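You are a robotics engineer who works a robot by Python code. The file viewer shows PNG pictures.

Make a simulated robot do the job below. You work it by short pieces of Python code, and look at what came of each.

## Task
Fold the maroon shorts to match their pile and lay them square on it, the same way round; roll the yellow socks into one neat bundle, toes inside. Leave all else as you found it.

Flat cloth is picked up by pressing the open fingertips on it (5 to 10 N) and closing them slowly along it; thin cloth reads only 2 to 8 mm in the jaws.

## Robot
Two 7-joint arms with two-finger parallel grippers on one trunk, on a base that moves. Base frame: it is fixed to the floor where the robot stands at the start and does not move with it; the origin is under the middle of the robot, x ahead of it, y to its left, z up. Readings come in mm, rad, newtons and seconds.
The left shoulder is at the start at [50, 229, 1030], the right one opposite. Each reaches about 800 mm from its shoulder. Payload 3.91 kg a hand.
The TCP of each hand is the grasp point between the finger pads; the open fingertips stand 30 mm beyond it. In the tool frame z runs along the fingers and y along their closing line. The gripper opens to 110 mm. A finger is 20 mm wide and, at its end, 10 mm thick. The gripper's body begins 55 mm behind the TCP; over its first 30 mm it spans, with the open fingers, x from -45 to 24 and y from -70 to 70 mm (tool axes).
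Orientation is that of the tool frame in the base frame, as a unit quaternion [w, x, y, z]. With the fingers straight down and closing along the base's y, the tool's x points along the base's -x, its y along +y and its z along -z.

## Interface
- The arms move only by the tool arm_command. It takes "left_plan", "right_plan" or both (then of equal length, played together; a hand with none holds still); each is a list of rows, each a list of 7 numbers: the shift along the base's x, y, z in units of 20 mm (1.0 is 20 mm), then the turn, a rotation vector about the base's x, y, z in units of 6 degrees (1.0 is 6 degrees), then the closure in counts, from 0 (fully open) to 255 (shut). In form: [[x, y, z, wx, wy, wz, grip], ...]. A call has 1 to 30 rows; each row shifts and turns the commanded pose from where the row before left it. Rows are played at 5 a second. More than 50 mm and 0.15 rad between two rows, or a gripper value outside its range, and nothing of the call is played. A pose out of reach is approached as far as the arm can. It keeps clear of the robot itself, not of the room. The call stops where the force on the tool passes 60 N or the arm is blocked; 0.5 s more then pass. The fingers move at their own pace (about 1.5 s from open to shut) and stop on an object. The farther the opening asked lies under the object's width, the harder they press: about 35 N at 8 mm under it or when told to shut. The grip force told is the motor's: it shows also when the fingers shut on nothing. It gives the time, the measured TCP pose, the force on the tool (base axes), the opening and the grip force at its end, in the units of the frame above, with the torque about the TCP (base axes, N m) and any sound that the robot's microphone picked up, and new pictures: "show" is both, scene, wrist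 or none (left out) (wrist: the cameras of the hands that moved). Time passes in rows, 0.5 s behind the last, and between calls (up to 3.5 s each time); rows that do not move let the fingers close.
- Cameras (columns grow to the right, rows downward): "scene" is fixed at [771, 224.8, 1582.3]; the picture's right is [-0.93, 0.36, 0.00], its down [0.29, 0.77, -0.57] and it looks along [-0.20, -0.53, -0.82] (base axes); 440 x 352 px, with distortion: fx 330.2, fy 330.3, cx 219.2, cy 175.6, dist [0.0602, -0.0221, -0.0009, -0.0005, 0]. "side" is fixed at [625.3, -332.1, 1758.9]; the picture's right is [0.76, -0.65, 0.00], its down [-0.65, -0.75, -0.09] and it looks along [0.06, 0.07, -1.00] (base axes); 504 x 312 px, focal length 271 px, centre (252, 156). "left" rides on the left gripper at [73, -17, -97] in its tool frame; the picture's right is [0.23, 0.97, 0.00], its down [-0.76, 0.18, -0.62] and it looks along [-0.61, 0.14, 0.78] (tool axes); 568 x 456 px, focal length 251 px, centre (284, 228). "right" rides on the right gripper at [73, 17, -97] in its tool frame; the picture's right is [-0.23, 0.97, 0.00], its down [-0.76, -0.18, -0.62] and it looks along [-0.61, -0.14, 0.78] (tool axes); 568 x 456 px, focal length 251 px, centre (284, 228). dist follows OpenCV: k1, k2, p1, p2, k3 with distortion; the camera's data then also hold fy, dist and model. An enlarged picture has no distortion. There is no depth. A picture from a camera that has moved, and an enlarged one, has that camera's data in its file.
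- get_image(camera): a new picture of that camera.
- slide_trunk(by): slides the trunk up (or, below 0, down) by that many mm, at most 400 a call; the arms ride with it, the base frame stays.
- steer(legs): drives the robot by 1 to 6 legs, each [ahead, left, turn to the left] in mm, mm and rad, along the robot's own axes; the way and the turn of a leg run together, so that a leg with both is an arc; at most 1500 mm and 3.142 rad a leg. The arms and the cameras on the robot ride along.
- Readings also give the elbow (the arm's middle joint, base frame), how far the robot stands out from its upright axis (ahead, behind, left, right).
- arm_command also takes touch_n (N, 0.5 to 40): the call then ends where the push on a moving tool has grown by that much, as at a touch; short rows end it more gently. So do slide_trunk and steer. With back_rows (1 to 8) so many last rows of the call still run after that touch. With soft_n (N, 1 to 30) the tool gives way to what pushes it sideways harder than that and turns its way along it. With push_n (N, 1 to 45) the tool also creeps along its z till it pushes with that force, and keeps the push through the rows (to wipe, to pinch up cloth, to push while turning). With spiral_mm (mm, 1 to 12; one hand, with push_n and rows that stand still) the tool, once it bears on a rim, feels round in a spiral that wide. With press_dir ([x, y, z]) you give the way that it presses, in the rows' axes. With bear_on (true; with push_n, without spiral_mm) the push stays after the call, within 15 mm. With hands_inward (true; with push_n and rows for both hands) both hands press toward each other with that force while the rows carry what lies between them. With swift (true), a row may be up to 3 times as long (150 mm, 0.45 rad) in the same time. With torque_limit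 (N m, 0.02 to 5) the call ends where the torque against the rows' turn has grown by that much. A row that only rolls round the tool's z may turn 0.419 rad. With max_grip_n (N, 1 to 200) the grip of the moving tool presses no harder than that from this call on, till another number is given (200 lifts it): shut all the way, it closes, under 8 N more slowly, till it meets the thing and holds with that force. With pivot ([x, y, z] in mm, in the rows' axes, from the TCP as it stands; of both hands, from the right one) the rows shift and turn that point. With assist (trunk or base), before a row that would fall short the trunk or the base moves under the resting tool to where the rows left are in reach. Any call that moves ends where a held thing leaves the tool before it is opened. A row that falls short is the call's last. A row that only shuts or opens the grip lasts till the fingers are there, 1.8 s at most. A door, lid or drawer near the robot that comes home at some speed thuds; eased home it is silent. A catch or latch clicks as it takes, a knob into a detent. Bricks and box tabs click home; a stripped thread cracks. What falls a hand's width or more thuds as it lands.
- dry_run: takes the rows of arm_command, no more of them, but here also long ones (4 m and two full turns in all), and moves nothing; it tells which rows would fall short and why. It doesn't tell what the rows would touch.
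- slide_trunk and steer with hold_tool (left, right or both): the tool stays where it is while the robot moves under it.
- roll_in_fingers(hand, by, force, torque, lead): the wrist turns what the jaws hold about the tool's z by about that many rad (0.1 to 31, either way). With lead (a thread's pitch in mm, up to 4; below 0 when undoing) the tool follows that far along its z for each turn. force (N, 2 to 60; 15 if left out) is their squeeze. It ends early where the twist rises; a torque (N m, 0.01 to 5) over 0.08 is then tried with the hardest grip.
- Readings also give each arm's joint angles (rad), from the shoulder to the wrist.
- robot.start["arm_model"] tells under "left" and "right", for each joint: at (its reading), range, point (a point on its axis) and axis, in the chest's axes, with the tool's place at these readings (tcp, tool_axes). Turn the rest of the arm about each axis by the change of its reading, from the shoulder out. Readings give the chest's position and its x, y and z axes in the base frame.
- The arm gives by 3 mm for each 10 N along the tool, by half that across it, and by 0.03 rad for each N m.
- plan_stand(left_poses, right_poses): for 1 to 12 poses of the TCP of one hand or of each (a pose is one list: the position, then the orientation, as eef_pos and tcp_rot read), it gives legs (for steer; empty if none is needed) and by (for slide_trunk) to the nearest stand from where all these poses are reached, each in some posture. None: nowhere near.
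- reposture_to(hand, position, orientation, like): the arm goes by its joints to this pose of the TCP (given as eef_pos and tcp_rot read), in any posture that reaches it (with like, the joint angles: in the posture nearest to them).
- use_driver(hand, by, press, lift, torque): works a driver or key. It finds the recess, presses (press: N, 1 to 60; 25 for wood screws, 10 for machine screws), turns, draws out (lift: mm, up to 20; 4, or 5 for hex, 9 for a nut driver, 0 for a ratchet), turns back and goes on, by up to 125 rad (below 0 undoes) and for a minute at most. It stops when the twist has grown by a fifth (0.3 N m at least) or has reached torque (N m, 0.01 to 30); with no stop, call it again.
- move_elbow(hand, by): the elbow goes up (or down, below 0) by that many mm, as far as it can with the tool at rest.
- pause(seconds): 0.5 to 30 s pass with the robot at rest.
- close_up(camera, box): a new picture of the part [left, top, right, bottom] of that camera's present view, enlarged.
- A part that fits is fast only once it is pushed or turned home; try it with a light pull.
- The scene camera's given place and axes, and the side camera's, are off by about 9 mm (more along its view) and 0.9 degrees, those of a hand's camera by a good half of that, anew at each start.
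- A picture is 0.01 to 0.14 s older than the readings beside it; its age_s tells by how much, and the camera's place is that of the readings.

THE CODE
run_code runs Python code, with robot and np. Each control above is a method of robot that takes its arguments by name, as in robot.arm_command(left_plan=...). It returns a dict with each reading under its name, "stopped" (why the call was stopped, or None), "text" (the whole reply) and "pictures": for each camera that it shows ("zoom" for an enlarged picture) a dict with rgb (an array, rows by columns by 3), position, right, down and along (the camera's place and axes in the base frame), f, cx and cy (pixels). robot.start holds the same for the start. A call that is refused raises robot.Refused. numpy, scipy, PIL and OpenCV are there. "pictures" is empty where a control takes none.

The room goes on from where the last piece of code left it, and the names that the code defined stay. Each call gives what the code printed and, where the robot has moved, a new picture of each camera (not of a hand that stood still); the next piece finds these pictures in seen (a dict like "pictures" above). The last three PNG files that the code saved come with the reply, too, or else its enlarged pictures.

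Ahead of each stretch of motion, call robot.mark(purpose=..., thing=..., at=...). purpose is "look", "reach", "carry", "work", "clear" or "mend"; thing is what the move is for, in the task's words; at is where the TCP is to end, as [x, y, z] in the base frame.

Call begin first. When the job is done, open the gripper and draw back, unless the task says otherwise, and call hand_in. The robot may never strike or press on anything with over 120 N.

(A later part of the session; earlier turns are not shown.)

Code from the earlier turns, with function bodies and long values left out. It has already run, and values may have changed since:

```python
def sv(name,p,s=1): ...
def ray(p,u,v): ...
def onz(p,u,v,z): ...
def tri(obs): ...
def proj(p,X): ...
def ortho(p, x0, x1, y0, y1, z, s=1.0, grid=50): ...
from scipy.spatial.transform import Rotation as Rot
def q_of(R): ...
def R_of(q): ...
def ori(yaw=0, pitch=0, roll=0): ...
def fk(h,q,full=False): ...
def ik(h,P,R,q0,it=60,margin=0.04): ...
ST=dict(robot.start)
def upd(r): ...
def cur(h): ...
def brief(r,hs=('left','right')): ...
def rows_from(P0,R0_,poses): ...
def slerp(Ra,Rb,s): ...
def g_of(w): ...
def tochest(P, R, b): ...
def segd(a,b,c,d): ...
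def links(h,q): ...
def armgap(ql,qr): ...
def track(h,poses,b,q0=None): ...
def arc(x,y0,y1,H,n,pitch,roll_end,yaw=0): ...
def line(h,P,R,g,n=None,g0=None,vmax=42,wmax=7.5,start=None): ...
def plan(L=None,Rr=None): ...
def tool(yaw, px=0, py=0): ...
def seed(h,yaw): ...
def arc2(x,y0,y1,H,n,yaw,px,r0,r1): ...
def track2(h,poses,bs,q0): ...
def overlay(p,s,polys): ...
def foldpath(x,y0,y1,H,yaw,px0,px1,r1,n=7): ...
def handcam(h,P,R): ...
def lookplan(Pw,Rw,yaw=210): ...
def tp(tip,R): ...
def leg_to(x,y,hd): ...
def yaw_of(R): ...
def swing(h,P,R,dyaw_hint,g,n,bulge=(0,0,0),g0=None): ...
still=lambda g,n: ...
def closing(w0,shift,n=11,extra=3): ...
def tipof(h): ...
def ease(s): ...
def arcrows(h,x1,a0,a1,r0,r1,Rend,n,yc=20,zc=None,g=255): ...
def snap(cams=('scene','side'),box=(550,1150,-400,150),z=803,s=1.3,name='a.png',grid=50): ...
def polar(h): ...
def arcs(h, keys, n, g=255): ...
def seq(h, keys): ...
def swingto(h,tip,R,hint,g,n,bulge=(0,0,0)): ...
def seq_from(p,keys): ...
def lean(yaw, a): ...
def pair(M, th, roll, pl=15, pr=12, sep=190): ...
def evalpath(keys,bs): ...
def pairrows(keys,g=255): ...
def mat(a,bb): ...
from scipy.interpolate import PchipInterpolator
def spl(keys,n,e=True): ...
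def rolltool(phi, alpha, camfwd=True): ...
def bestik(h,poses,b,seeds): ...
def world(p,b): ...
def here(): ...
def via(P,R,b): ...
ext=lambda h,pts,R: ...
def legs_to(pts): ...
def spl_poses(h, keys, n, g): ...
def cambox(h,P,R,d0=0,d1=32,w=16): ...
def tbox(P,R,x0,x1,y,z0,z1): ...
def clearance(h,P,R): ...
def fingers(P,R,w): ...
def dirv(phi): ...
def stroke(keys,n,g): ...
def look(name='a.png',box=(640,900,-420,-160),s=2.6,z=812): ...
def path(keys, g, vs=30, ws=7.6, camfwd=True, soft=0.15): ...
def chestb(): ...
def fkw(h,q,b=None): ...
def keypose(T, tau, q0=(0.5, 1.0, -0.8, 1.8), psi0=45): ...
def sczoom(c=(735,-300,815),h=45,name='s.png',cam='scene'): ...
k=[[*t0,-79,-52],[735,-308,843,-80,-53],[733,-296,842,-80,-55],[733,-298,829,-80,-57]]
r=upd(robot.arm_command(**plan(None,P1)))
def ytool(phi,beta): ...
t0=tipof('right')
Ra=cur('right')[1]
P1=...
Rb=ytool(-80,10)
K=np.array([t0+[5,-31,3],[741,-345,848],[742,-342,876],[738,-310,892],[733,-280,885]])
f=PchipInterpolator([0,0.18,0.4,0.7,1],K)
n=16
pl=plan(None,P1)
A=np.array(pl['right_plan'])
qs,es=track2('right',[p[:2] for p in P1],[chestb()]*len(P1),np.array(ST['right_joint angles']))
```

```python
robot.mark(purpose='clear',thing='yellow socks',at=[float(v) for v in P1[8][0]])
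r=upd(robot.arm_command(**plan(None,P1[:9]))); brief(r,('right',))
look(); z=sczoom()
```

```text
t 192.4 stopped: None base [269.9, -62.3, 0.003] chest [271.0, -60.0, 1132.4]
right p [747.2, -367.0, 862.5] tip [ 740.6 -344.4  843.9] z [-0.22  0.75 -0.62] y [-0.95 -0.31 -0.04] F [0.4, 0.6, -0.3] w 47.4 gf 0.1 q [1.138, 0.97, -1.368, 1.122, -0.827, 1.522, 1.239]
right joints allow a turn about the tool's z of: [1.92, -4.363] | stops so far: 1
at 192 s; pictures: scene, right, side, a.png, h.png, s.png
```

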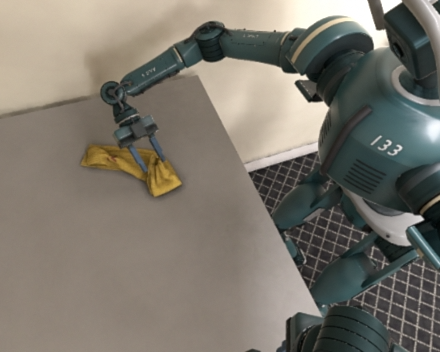

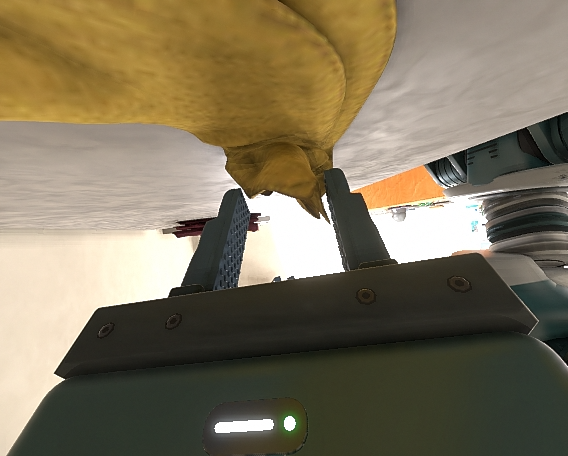

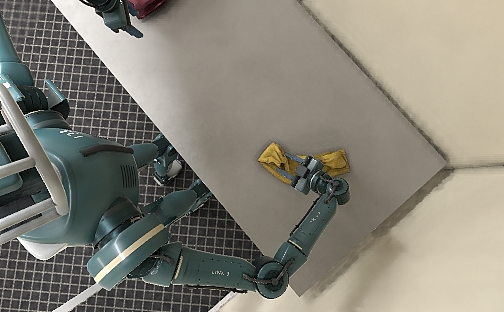

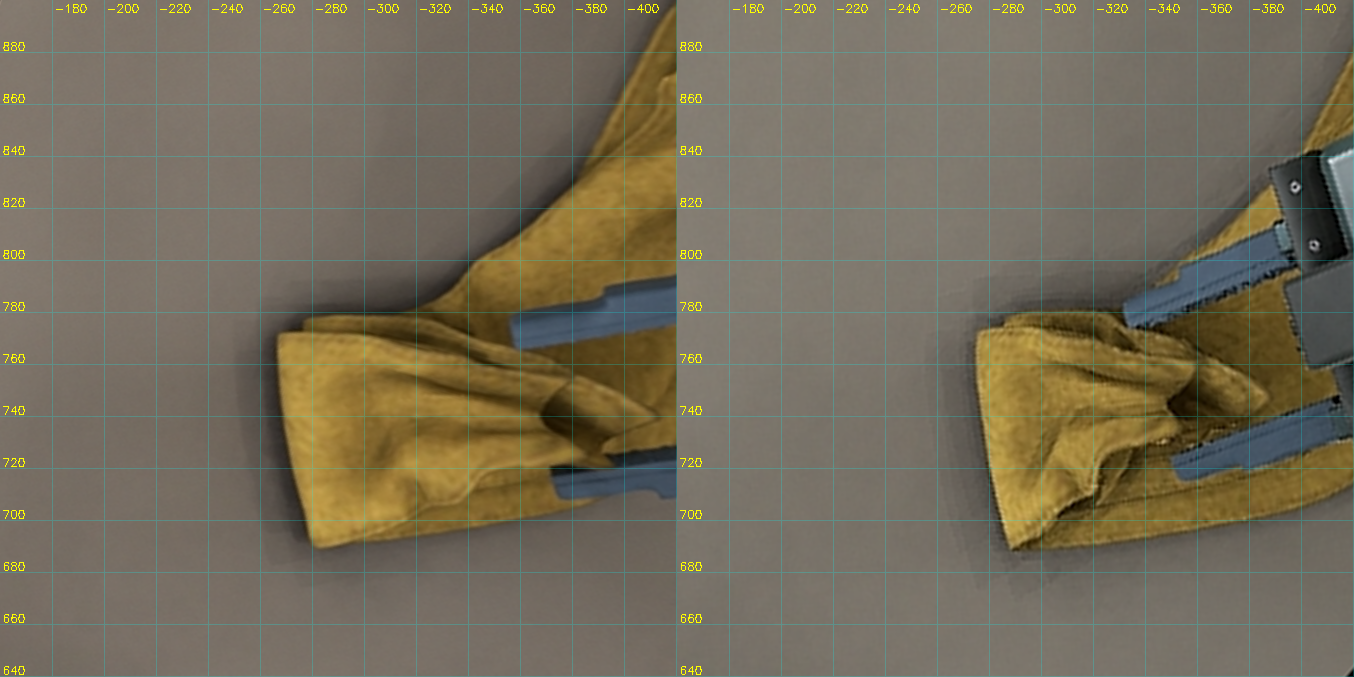

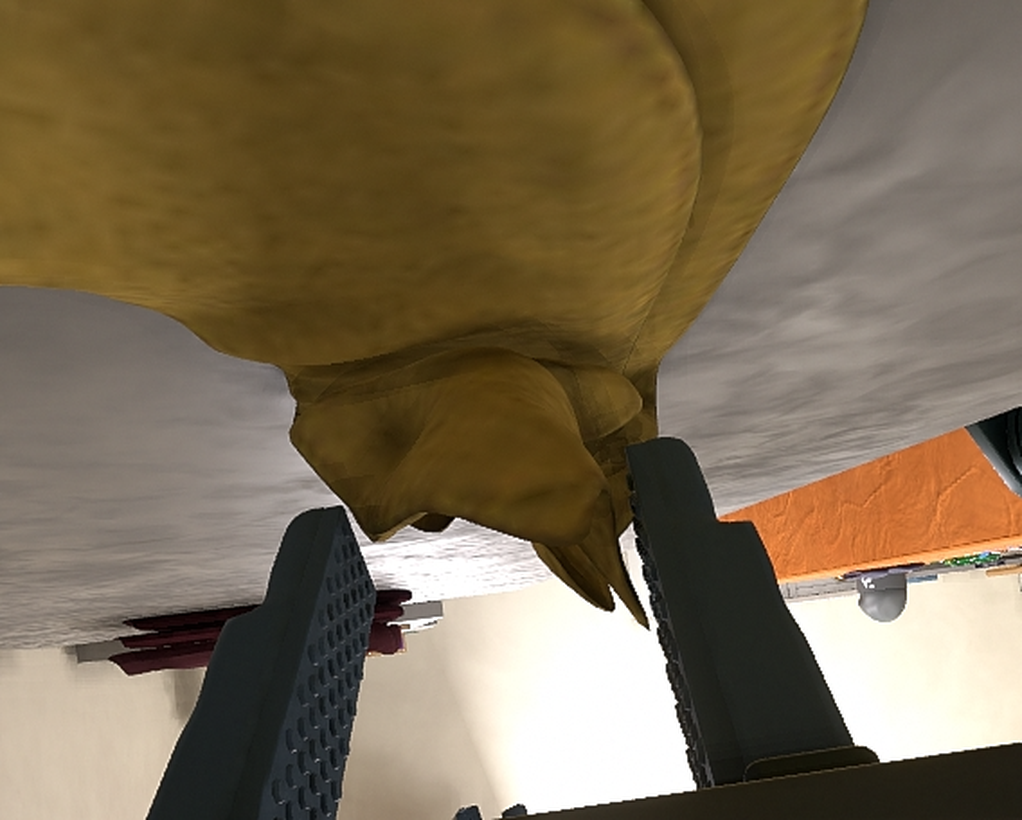

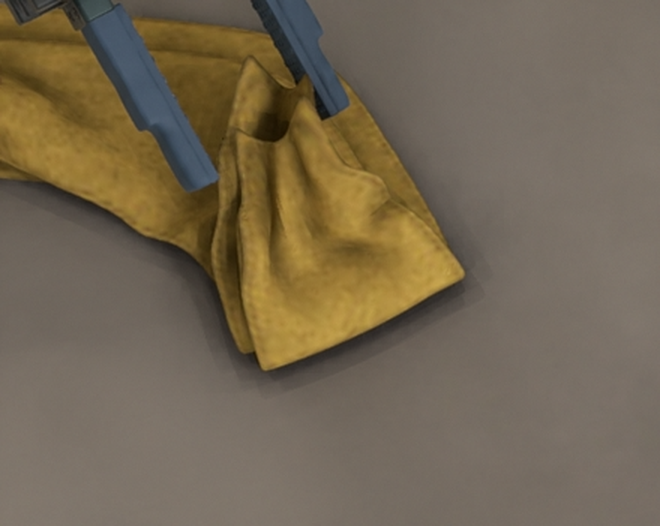

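```python
t0=tipof('right'); Ra=cur('right')[1]; Rb=ytool(-80,8)
K=np.array([t0,[744,-358,862],[744,-352,888],[739,-318,892],[735,-297,852]])
f=PchipInterpolator([0,0.14,0.36,0.66,1],K); n=15; P1=[]
for i in range(1,n+1):
    s=i/n; u=min(1,max(0,(s-0.03)/0.92))
    P1.append(tp(f(s),slerp(Ra,Rb,u))+(g_of(54),))
pl=plan(None,P1); A=np.array(pl['right_plan']); print(np.linalg.norm(A[:,:3],axis=1).max()*20,np.radians(np.linalg.norm(A[:,3:6],axis=1).max()*6))
print([round(clearance('right',p[0],p[1])) for p in P1]); print(robot.dry_run(**pl)['text'])
robot.mark(purpose='reach',thing='yellow socks',at=[float(v) for v in P1[-1][0]])
r=upd(robot.arm_command(**pl)); brief(r,('right',))
look(box=(660,960,-520,-230),s=2.3); z=sczoom()
```

```text
12.858695275312593 0.12237516465080177
[64, 81, 100, 120, 134, 141, 148, 154, 160, 165, 168, 164, 153, 139, 126]
every row is in reach
t 195.9 stopped: None base [270.0, -62.3, 0.003] chest [271.4, -60.1, 1135.1]
right p [733.3, -290.5, 880.3] tip [ 734.  -294.6  850.6] z [ 0.02 -0.14 -0.99] y [ 0.17 -0.98  0.14] F [0.1, -0.7, 0.2] w 54.0 gf 0.0 q [1.442, 0.819, -1.607, 1.789, -1.782, 1.564, 0.812]
right joints allow a turn about the tool's z of: [2.269, -3.84] | stops so far: 1
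at 196 s; pictures: scene, right, side, a.png, h.png, s.png
```

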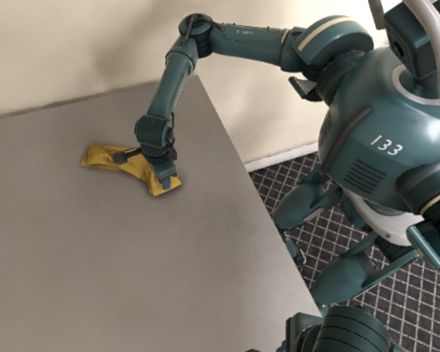

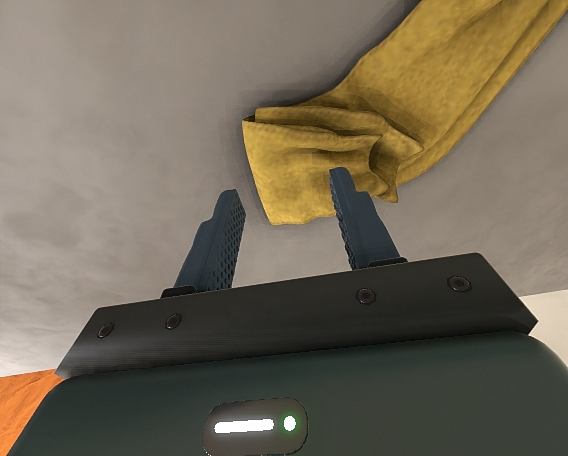

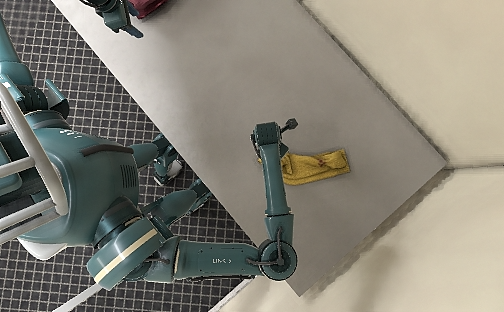

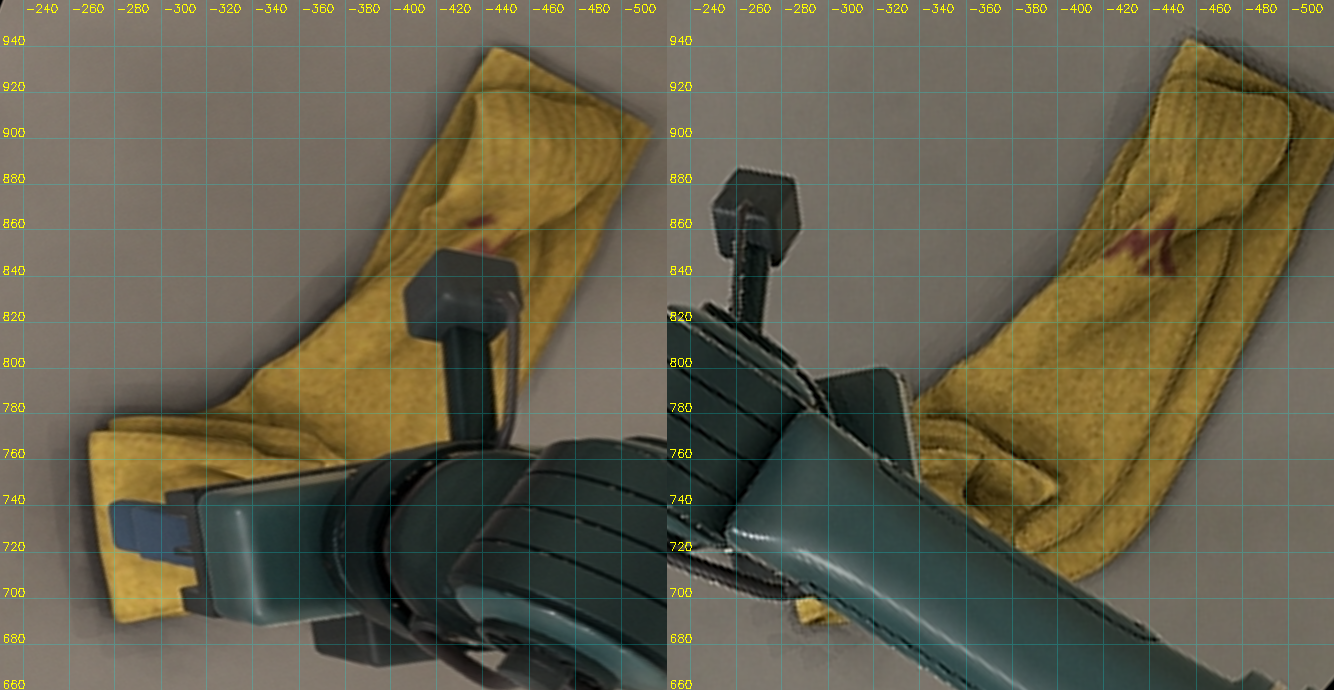

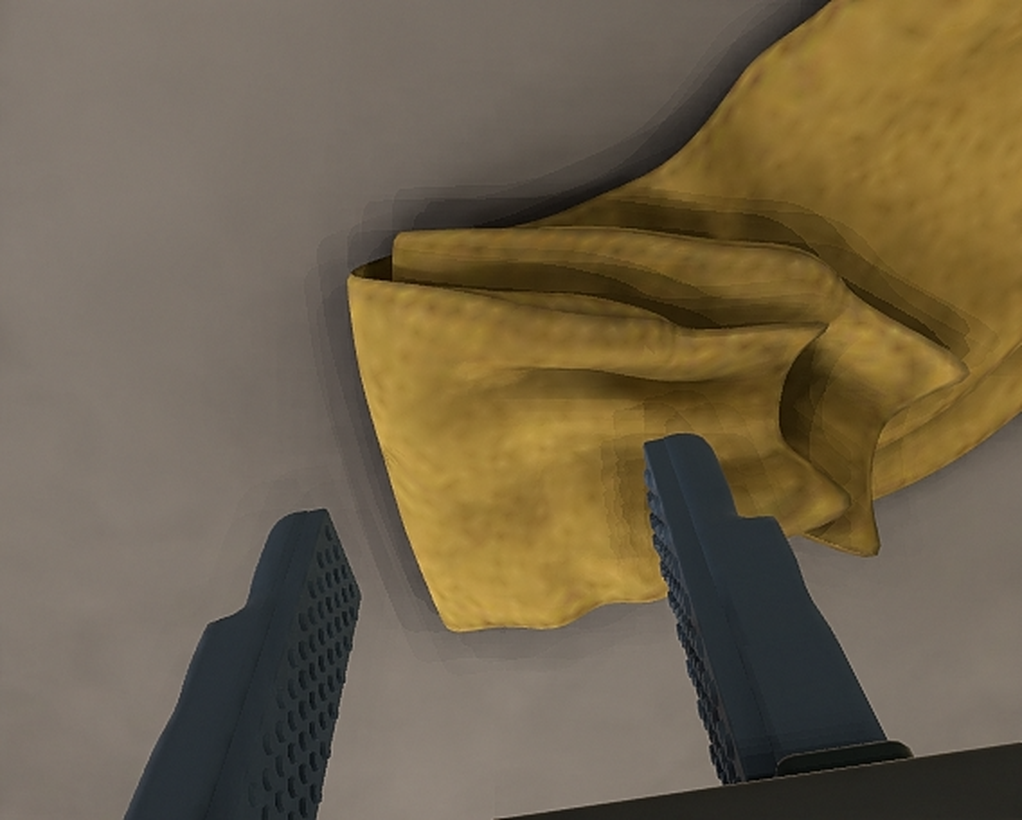

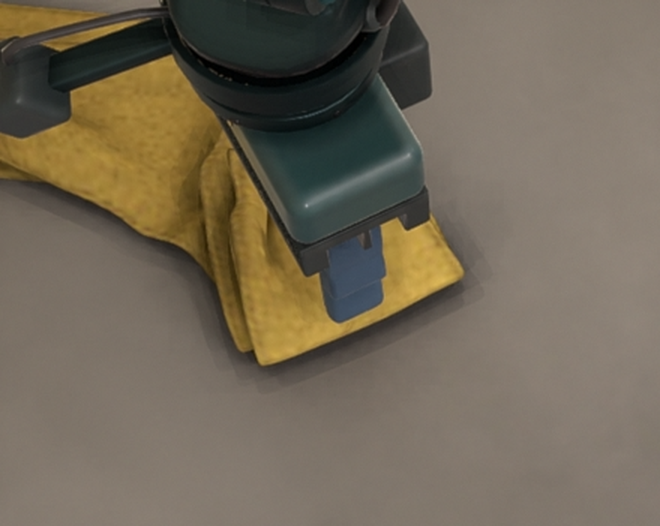

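```python
Rb=ytool(-81,8); G0=np.array([735,-296,806.5])
hz=robot.close_up(camera='right',box=[180,50,460,270])['pictures']['zoom']
P,R=tp(G0,Rb)
im=overlay(hz,1.6,fingers(P,R,54)+fingers(*cur('right'),54))
sv('h.png',im); sv('a.png',ortho(hz,670,820,-410,-240,810,4.5,20))
```

```text
at 196 s; pictures: h.png, a.png
```

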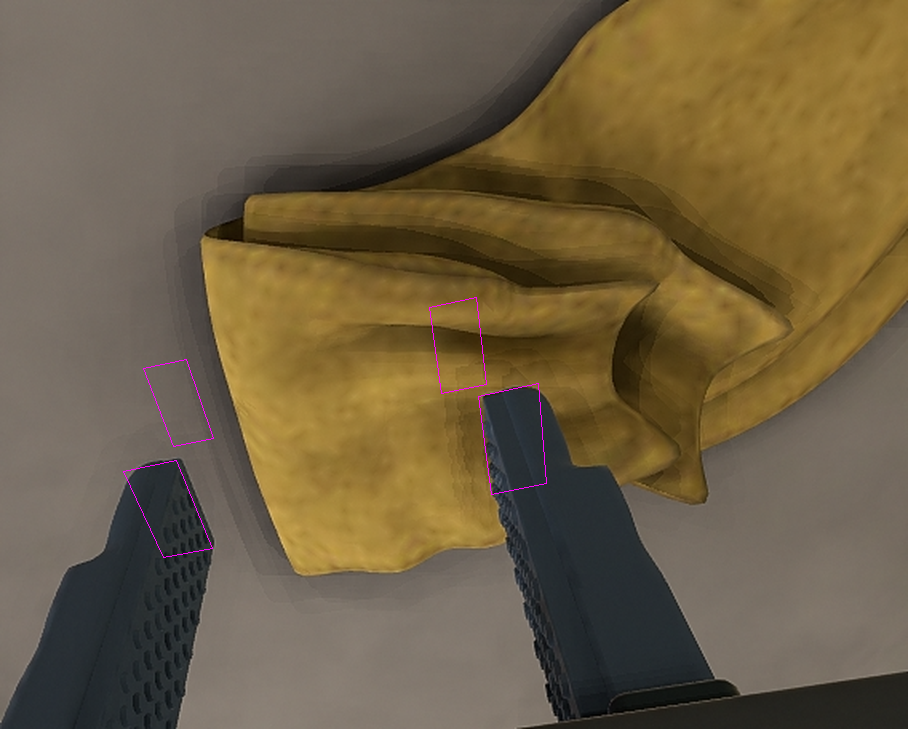

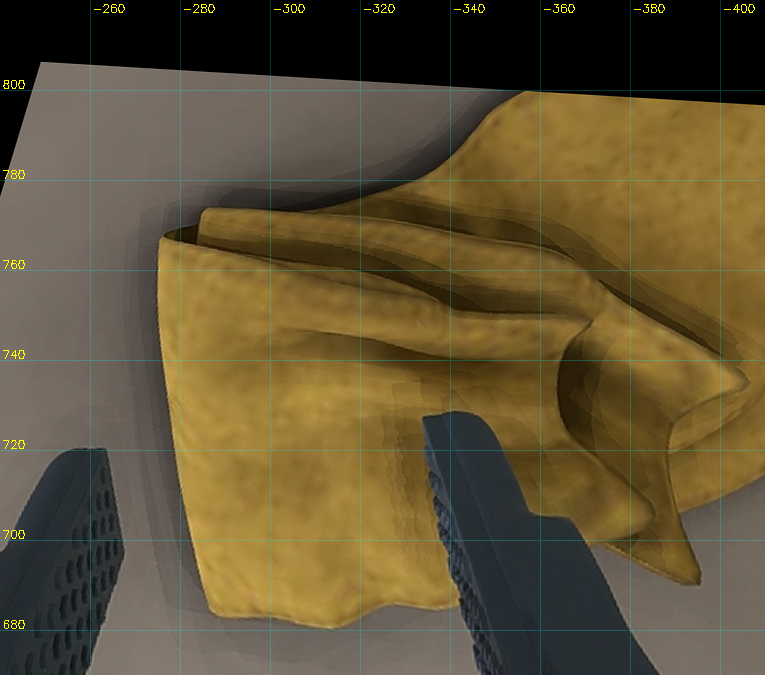

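```python
Rb=ytool(-82,8); G0=np.array([734,-298,807.0]); t0=tipof('right')
P1=[tp(t0+(G0-t0)*u,slerp(cur('right')[1],Rb,u))+(g_of(54),) for u in (0.25,0.55,0.78,0.92,1.0)]
robot.mark(purpose='reach',thing='yellow socks',at=[float(v) for v in P1[-1][0]])
r=upd(robot.arm_command(**plan(None,P1))); brief(r,('right',))
a=robot.close_up(camera='right',box=[140,40,440,280])['pictures']['zoom']; sv('g.png',a,1.5)
print(r['right_contact_force'])
```

```text
t 197.1 stopped: None base [270.0, -62.3, 0.003] chest [272.9, -59.8, 1133.3]
right p [734.2, -293.2, 835.8] tip [ 734.6 -297.4  806.1] z [ 0.01 -0.14 -0.99] y [ 0.14 -0.98  0.14] F [0.2, 0.3, -0.6] w 54.0 gf 0.0 q [1.391, 0.803, -1.672, 1.745, -1.829, 1.473, 0.836]
right joints allow a turn about the tool's z of: [2.269, -3.84] | stops so far: 1
[0.2, 0.3, -0.6]
at 197 s; pictures: scene, right, side, g.png
```

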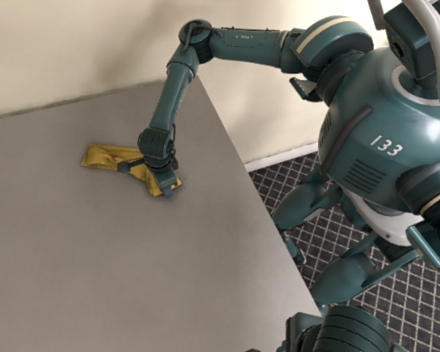

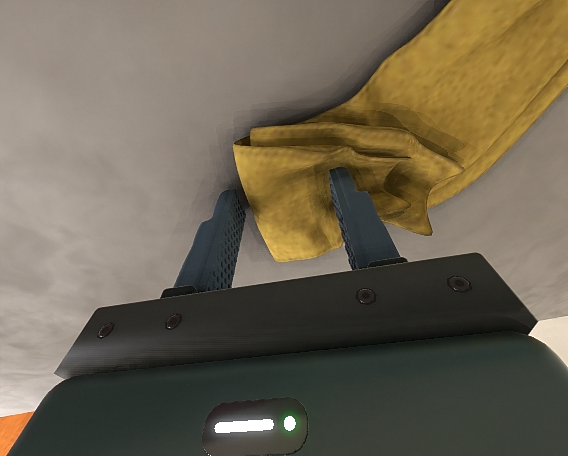

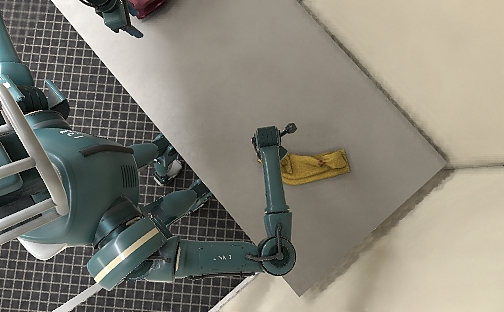

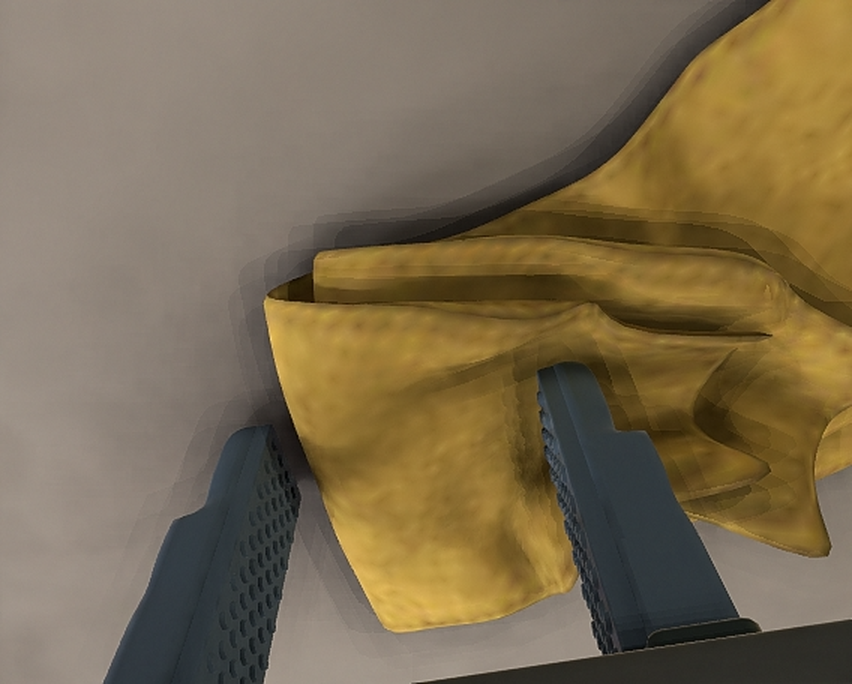

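```python
rows=closing(54,(-0.8,6),n=10,extra=3)
for i in range(10): rows[i][2]=-2.2/20/10
robot.mark(purpose='work',thing='yellow socks',at=[733.4,-287,833.6])
r=upd(robot.arm_command(right_plan=rows,max_grip_n=8)); brief(r,('right',))
look(box=(660,960,-520,-230),s=2.3); z=sczoom()
```

```text
t 202.8 stopped: None base [270.0, -62.3, 0.003] chest [272.8, -59.8, 1133.3]
right p [732.5, -289.3, 837.5] tip [ 732.8 -293.5  807.8] z [ 0.01 -0.14 -0.99] y [ 0.14 -0.98  0.14] F [-0.9, -0.4, 4.1] w 6.6 gf 17.9 q [1.386, 0.789, -1.669, 1.742, -1.827, 1.48, 0.85]
right joints allow a turn about the tool's z of: [2.094, -3.84] | stops so far: 1
at 203 s; pictures: scene, right, side, a.png, h.png, s.png
```

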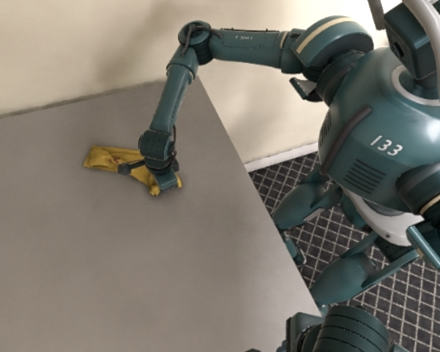

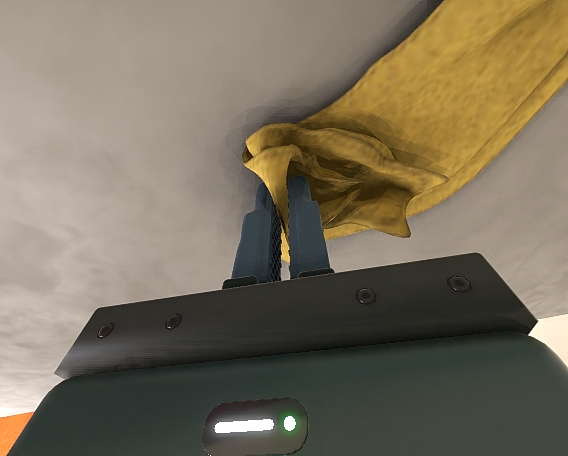

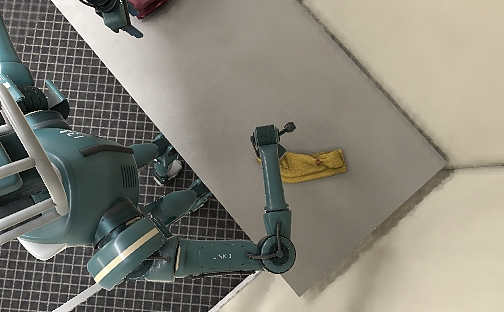

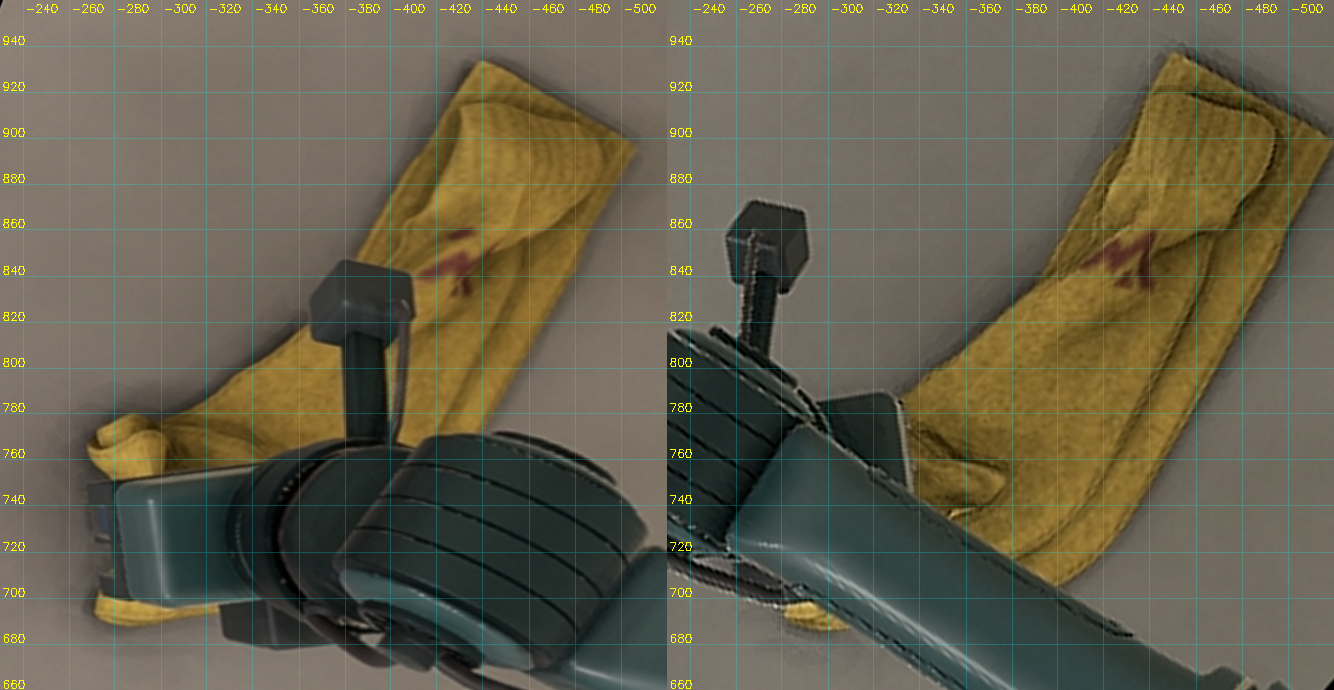

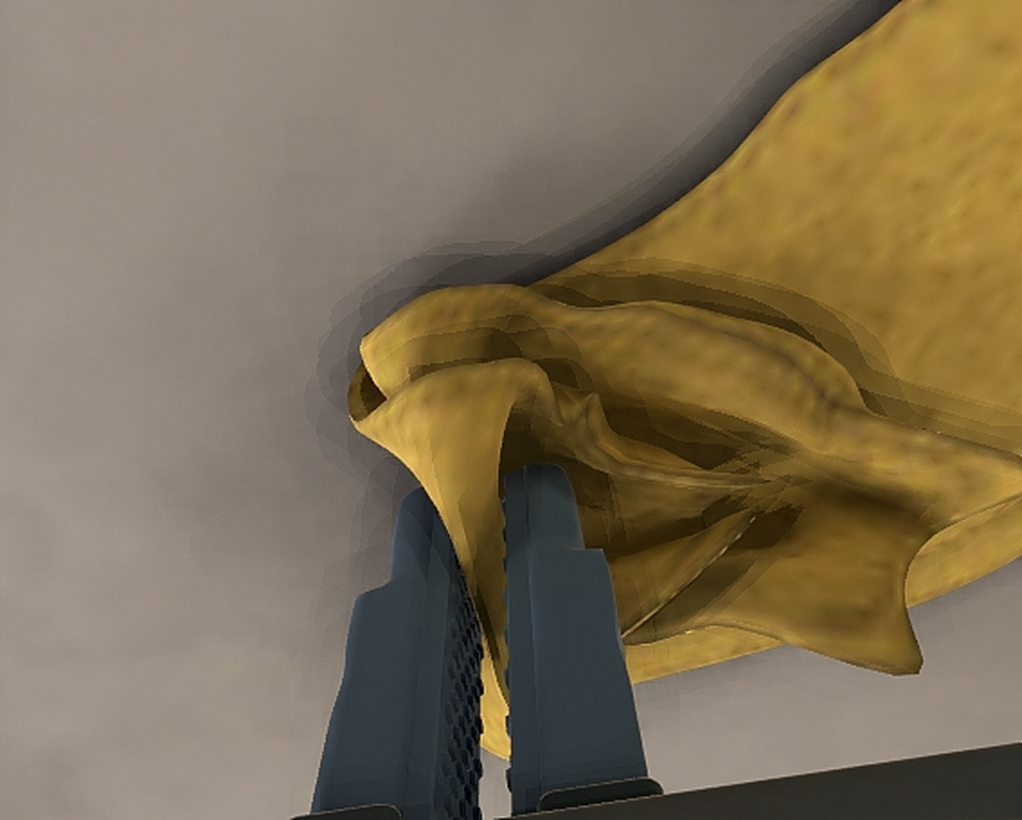

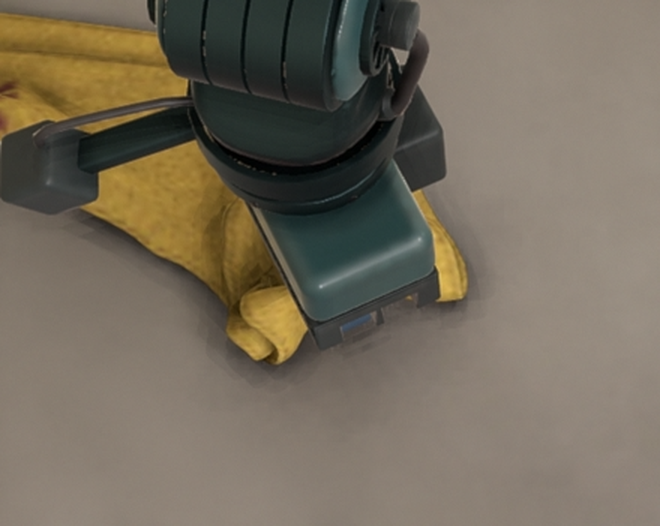

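```python
def ypath(keys,g,vs=14,ws=7.0,soft=0.15):
    K=np.array(keys,float); seg=np.maximum(np.linalg.norm(np.diff(K[:,:3],axis=0),axis=1)/vs,np.hypot(np.diff(K[:,3]),np.diff(K[:,4]))/ws)
    d=np.r_[0,np.cumsum(seg+1e-3)]; f=PchipInterpolator(d,K); n=int(np.ceil(d[-1]))
    while True:
        ks=[K[0]]+[f(d[-1]*((1-soft)*i/n+soft*(1-np.cos(np.pi*i/n))/2)) for i in range(1,n+1)]
        ps=[tp(k[:3],ytool(k[3],k[4])) for k in ks]
        if all(np.linalg.norm(Rot.from_matrix(b[1]@a[1].T).as_rotvec())<0.14 and np.linalg.norm(b[0]-a[0])<46 for a,b in zip(ps[:-1],ps[1:])): break
        n+=1
    return [p+(g,) for p in ps[1:]]
def check(P1):
    print('clear',[round(clearance('right',p[0],p[1])) for p in P1]); print(robot.dry_run(**plan(None,P1))['text'])
    qs,es=track2('right',[p[:2] for p in P1],[chestb()]*len(P1),np.array(ST['right_joint angles']))
    print(np.round(qs[-1],2),round(es.max(),2),'elbow y',round(min(fkw('right',q)[2][1] for q in qs)))
t0=tipof('right')
k=[[*t0,-82,8],[734,-298,828,-81,2],[738,-313,848,-77,-14],[746,-336,855,-71,-32],[755,-356,846,-66,-46],[756,-358,833,-64,-52]]
P1=ypath(k,255); check(P1)
robot.mark(purpose='work',thing='yellow socks',at=[float(v) for v in P1[-1][0]])
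r=upd(robot.arm_command(**plan(None,P1))); brief(r,('right',))
look(box=(660,960,-520,-230),s=2.3); z=sczoom((750,-345,815))
```

```text
clear [99, 116, 118, 114, 107, 98, 86, 70, 53, 30]
every row is in reach
[ 1.19  0.78 -1.39  0.77 -0.89  1.75 -0.5 ] 0.16 elbow y -541
t 205.7 stopped: None base [269.9, -62.3, 0.003] chest [272.7, -59.8, 1133.3]
right p [766.6, -377.4, 848.7] tip [ 756.4 -356.   830.3] z [-0.34  0.71 -0.61] y [ 0.27 -0.55 -0.79] F [0.9, 0.5, 0.7] w 6.5 gf 17.8 q [1.168, 0.77, -1.354, 0.77, -0.915, 1.756, -0.49]
right joints allow a turn about the tool's z of: [3.665, -2.443] | stops so far: 1
at 206 s; pictures: scene, right, side, a.png, h.png, s.png
```

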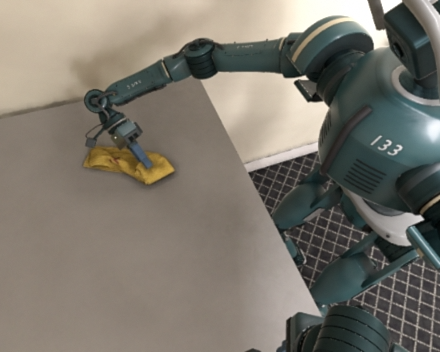

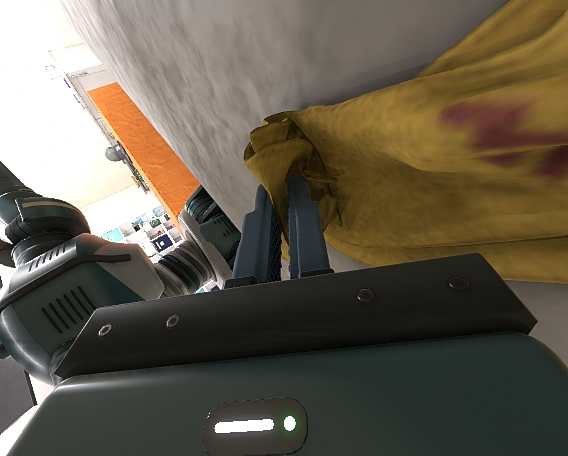

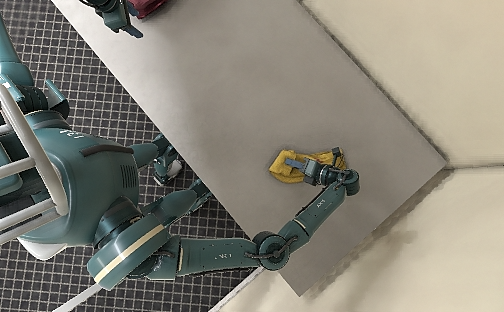

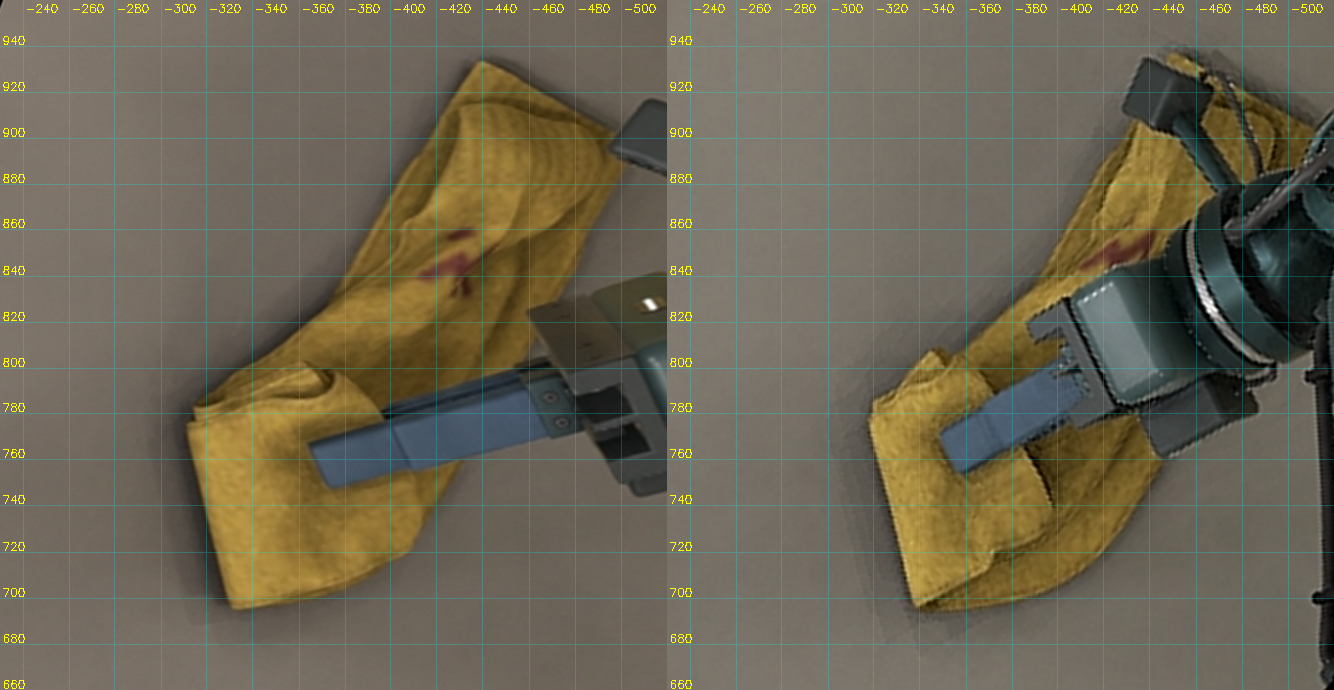

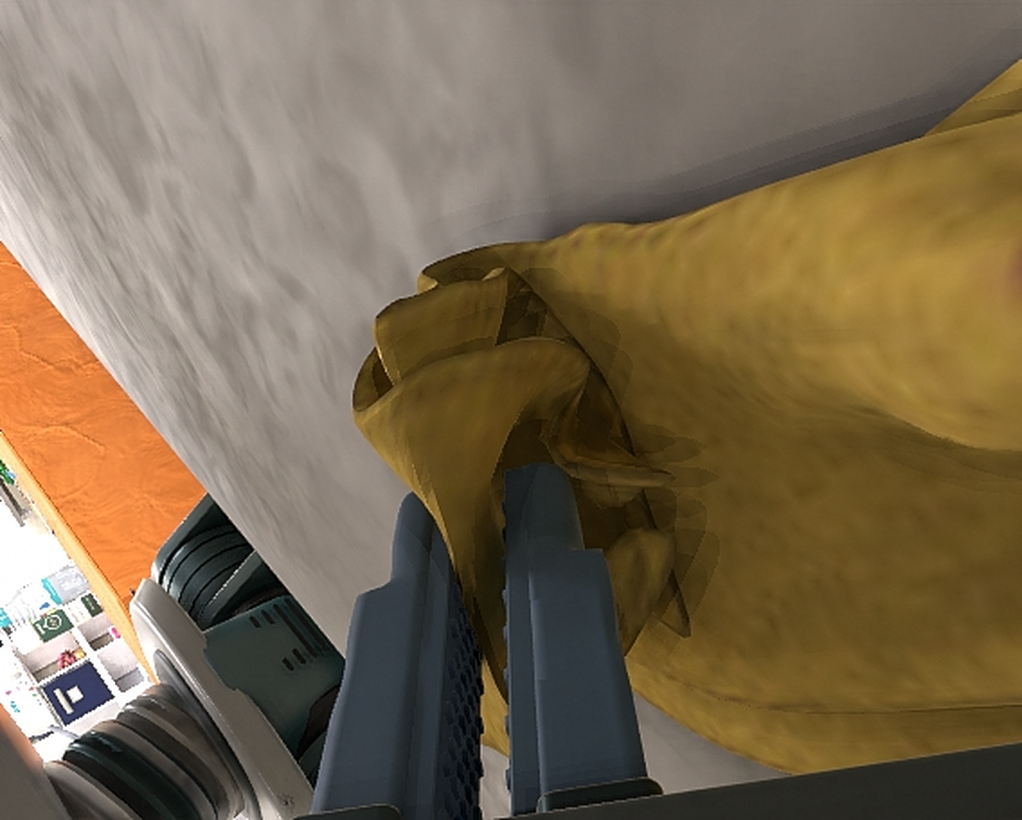

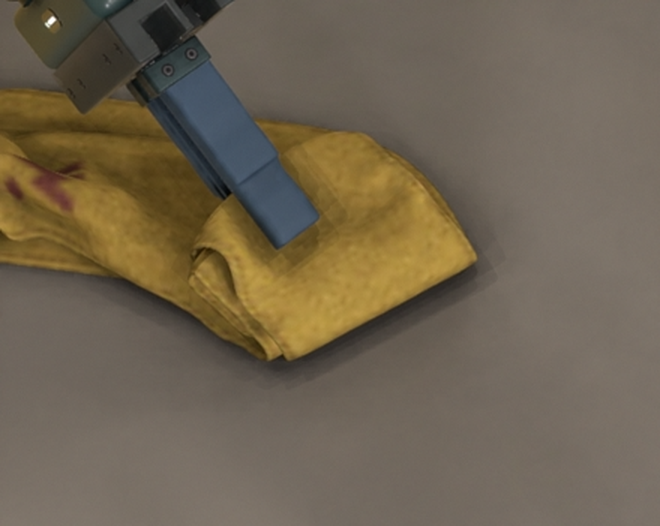

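```python
t0=tipof('right'); Ra=ytool(-64,-52)
d=np.array([np.cos(np.radians(-66)),np.sin(np.radians(-66)),0]); t1=np.array([757.5,-367,830.])
P1=[tp((t0+t1)/2,Ra)+(255,),tp(t1,Ra)+(255,),tp(t1+d*1,Ra)+(g_of(13),),tp(t1+d*3,Ra)+(g_of(15),),tp(t1+d*9,Ra)+(g_of(15),),tp(t1+d*18,Ra)+(g_of(15),),tp(t1+d*28+[0,0,1],Ra)+(g_of(15),),tp(t1+d*37+[0,0,6],Ra)+(g_of(15),),tp(t1+d*43+[0,0,18],ytool(-64,-47))+(g_of(18),)]
check(P1)
robot.mark(purpose='clear',thing='yellow socks',at=[float(v) for v in P1[-1][0]])
r=upd(robot.arm_command(**plan(None,P1))); brief(r,('right',))
look(box=(660,960,-520,-230),s=2.3); z=sczoom((750,-345,815))
```

```text
clear [27, 27, 27, 27, 27, 27, 28, 33, 55]
every row is in reach
[ 1.31  0.71 -1.56  0.52 -0.88  1.84 -0.64] 0.41 elbow y -488
t 208.4 stopped: None base [270.0, -62.3, 0.003] chest [273.0, -59.8, 1133.5]
right p [782.8, -424.8, 869.1] tip [ 773.1 -405.1  848.6] z [-0.32  0.66 -0.68] y [ 0.3  -0.61 -0.73] F [0.0, -0.9, -0.3] w 17.9 gf 0.1 q [1.281, 0.71, -1.433, 0.529, -0.979, 1.859, -0.616]
right joints allow a turn about the tool's z of: [3.665, -2.269] | stops so far: 1
at 208 s; pictures: scene, right, side, a.png, h.png, s.png
```

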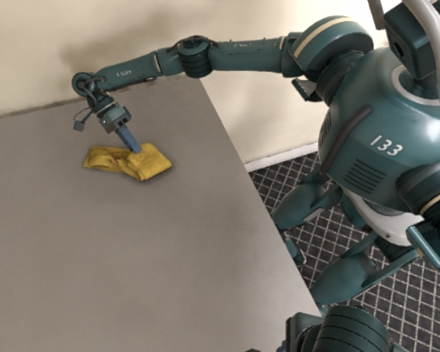

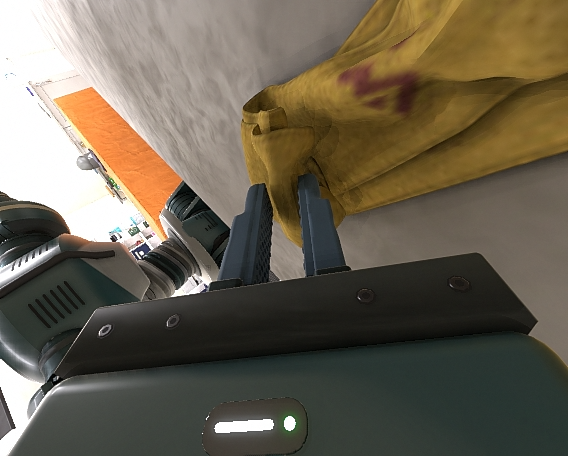

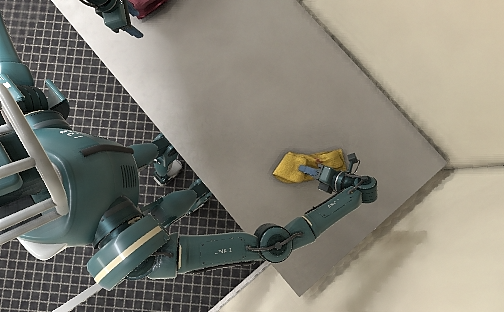

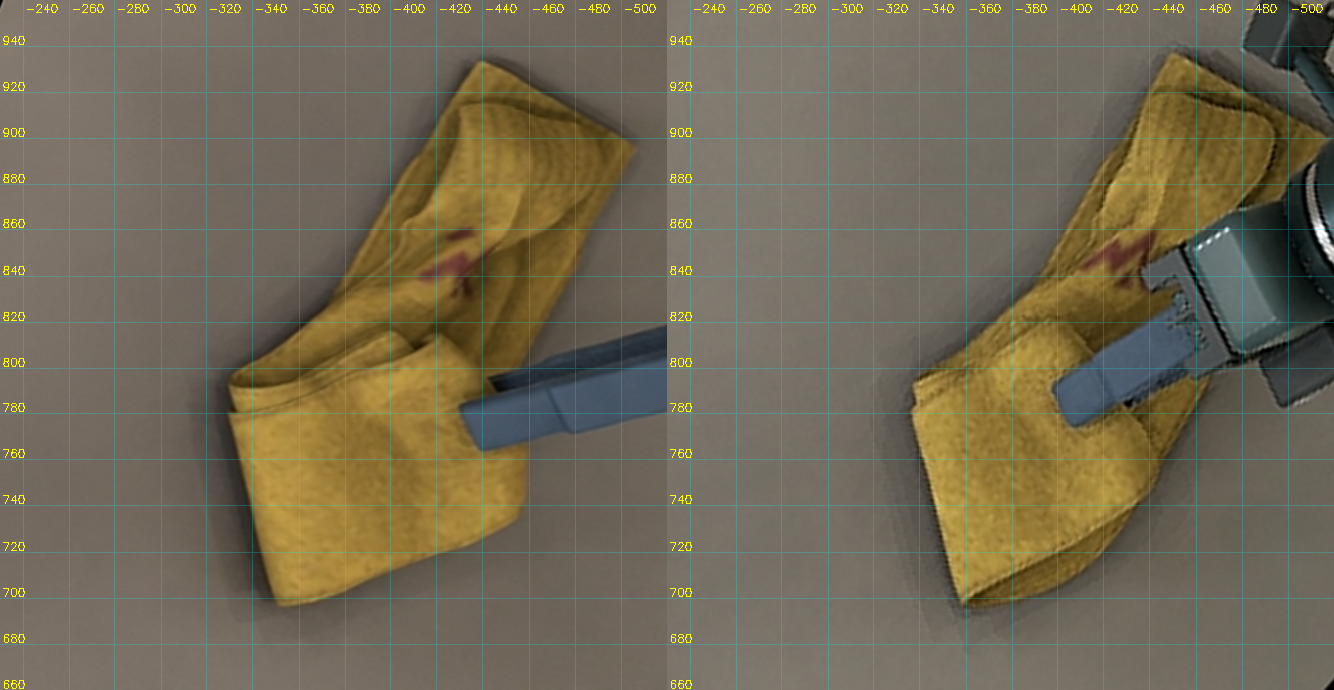

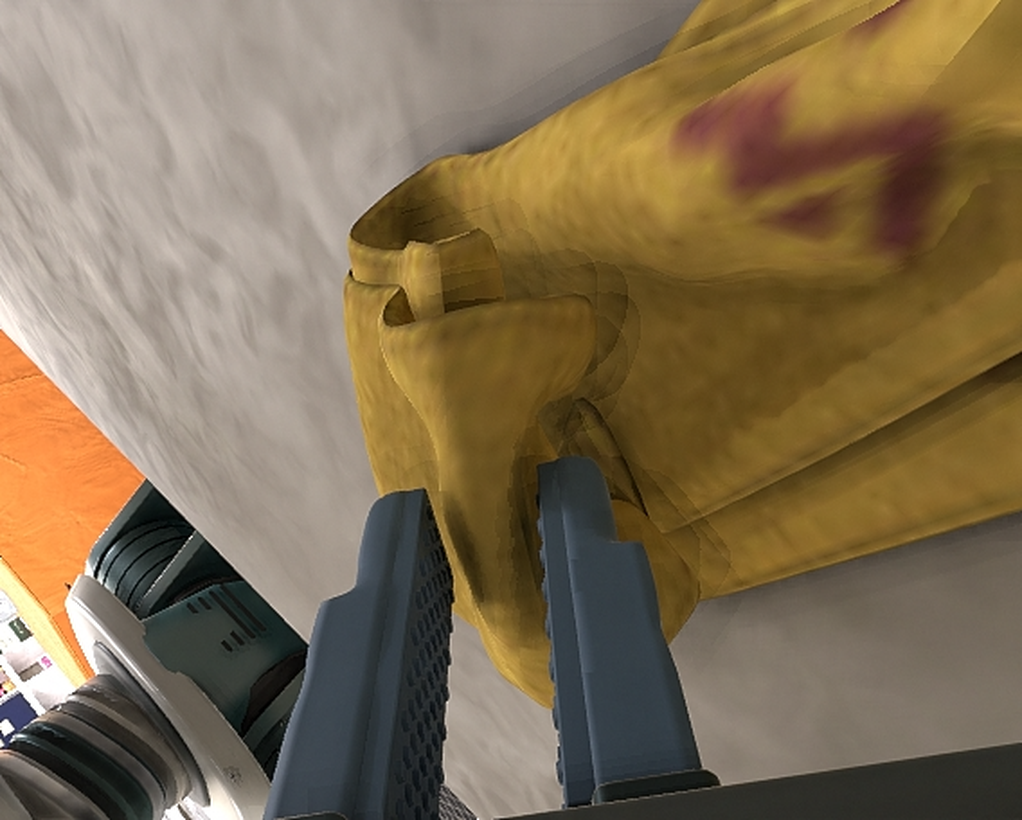

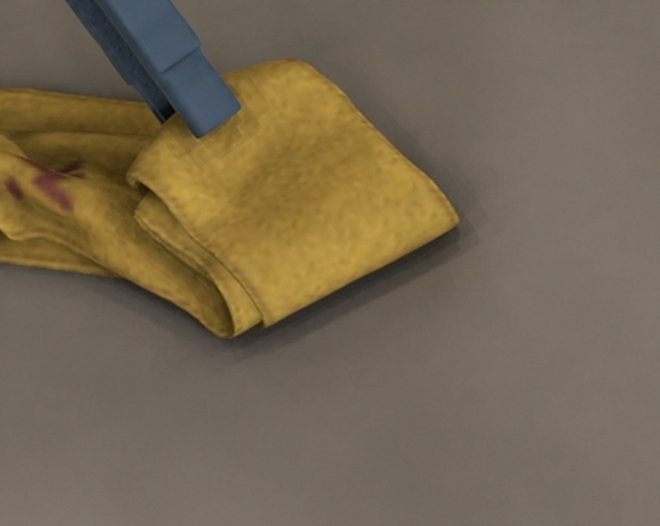

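```python
t0=tipof('right'); Ra=cur('right')[1]; Rb=ytool(-62,-52)
t1=np.array([761,-375,831.])
P1=[tp(t0,Ra)+(255,),tp(t0+[-0.5,1,-0.5],Ra)+(255,)]+[tp(t0+(t1-t0)*u+[0,0,3*np.sin(np.pi*u)],slerp(Ra,Rb,u))+(255,) for u in (0.15,0.45,0.8,1.0)]
check(P1)
robot.mark(purpose='mend',thing='yellow socks',at=[float(v) for v in P1[-1][0]])
r=upd(robot.arm_command(**plan(None,P1))); brief(r,('right',))
look(box=(660,960,-520,-230),s=2.3); z=sczoom((750,-345,815))
```

```text
clear [55, 55, 53, 46, 35, 28]
every row is in reach
[ 1.21  0.7  -1.41  0.59 -0.92  1.84 -0.61] 0.25 elbow y -480
t 210.9 stopped: None base [270.0, -62.3, 0.003] chest [273.0, -59.8, 1133.5]
right p [774.5, -396.3, 851.1] tip [ 763.4 -375.4  832.6] z [-0.37  0.7  -0.62] y [ 0.29 -0.54 -0.79] F [0.0, 0.3, 0.8] w 4.3 gf 8.1 q [1.215, 0.688, -1.408, 0.562, -0.932, 1.855, -0.616]
right joints allow a turn about the tool's z of: [3.665, -2.443] | stops so far: 1
at 211 s; pictures: scene, right, side, a.png, h.png, s.png
```

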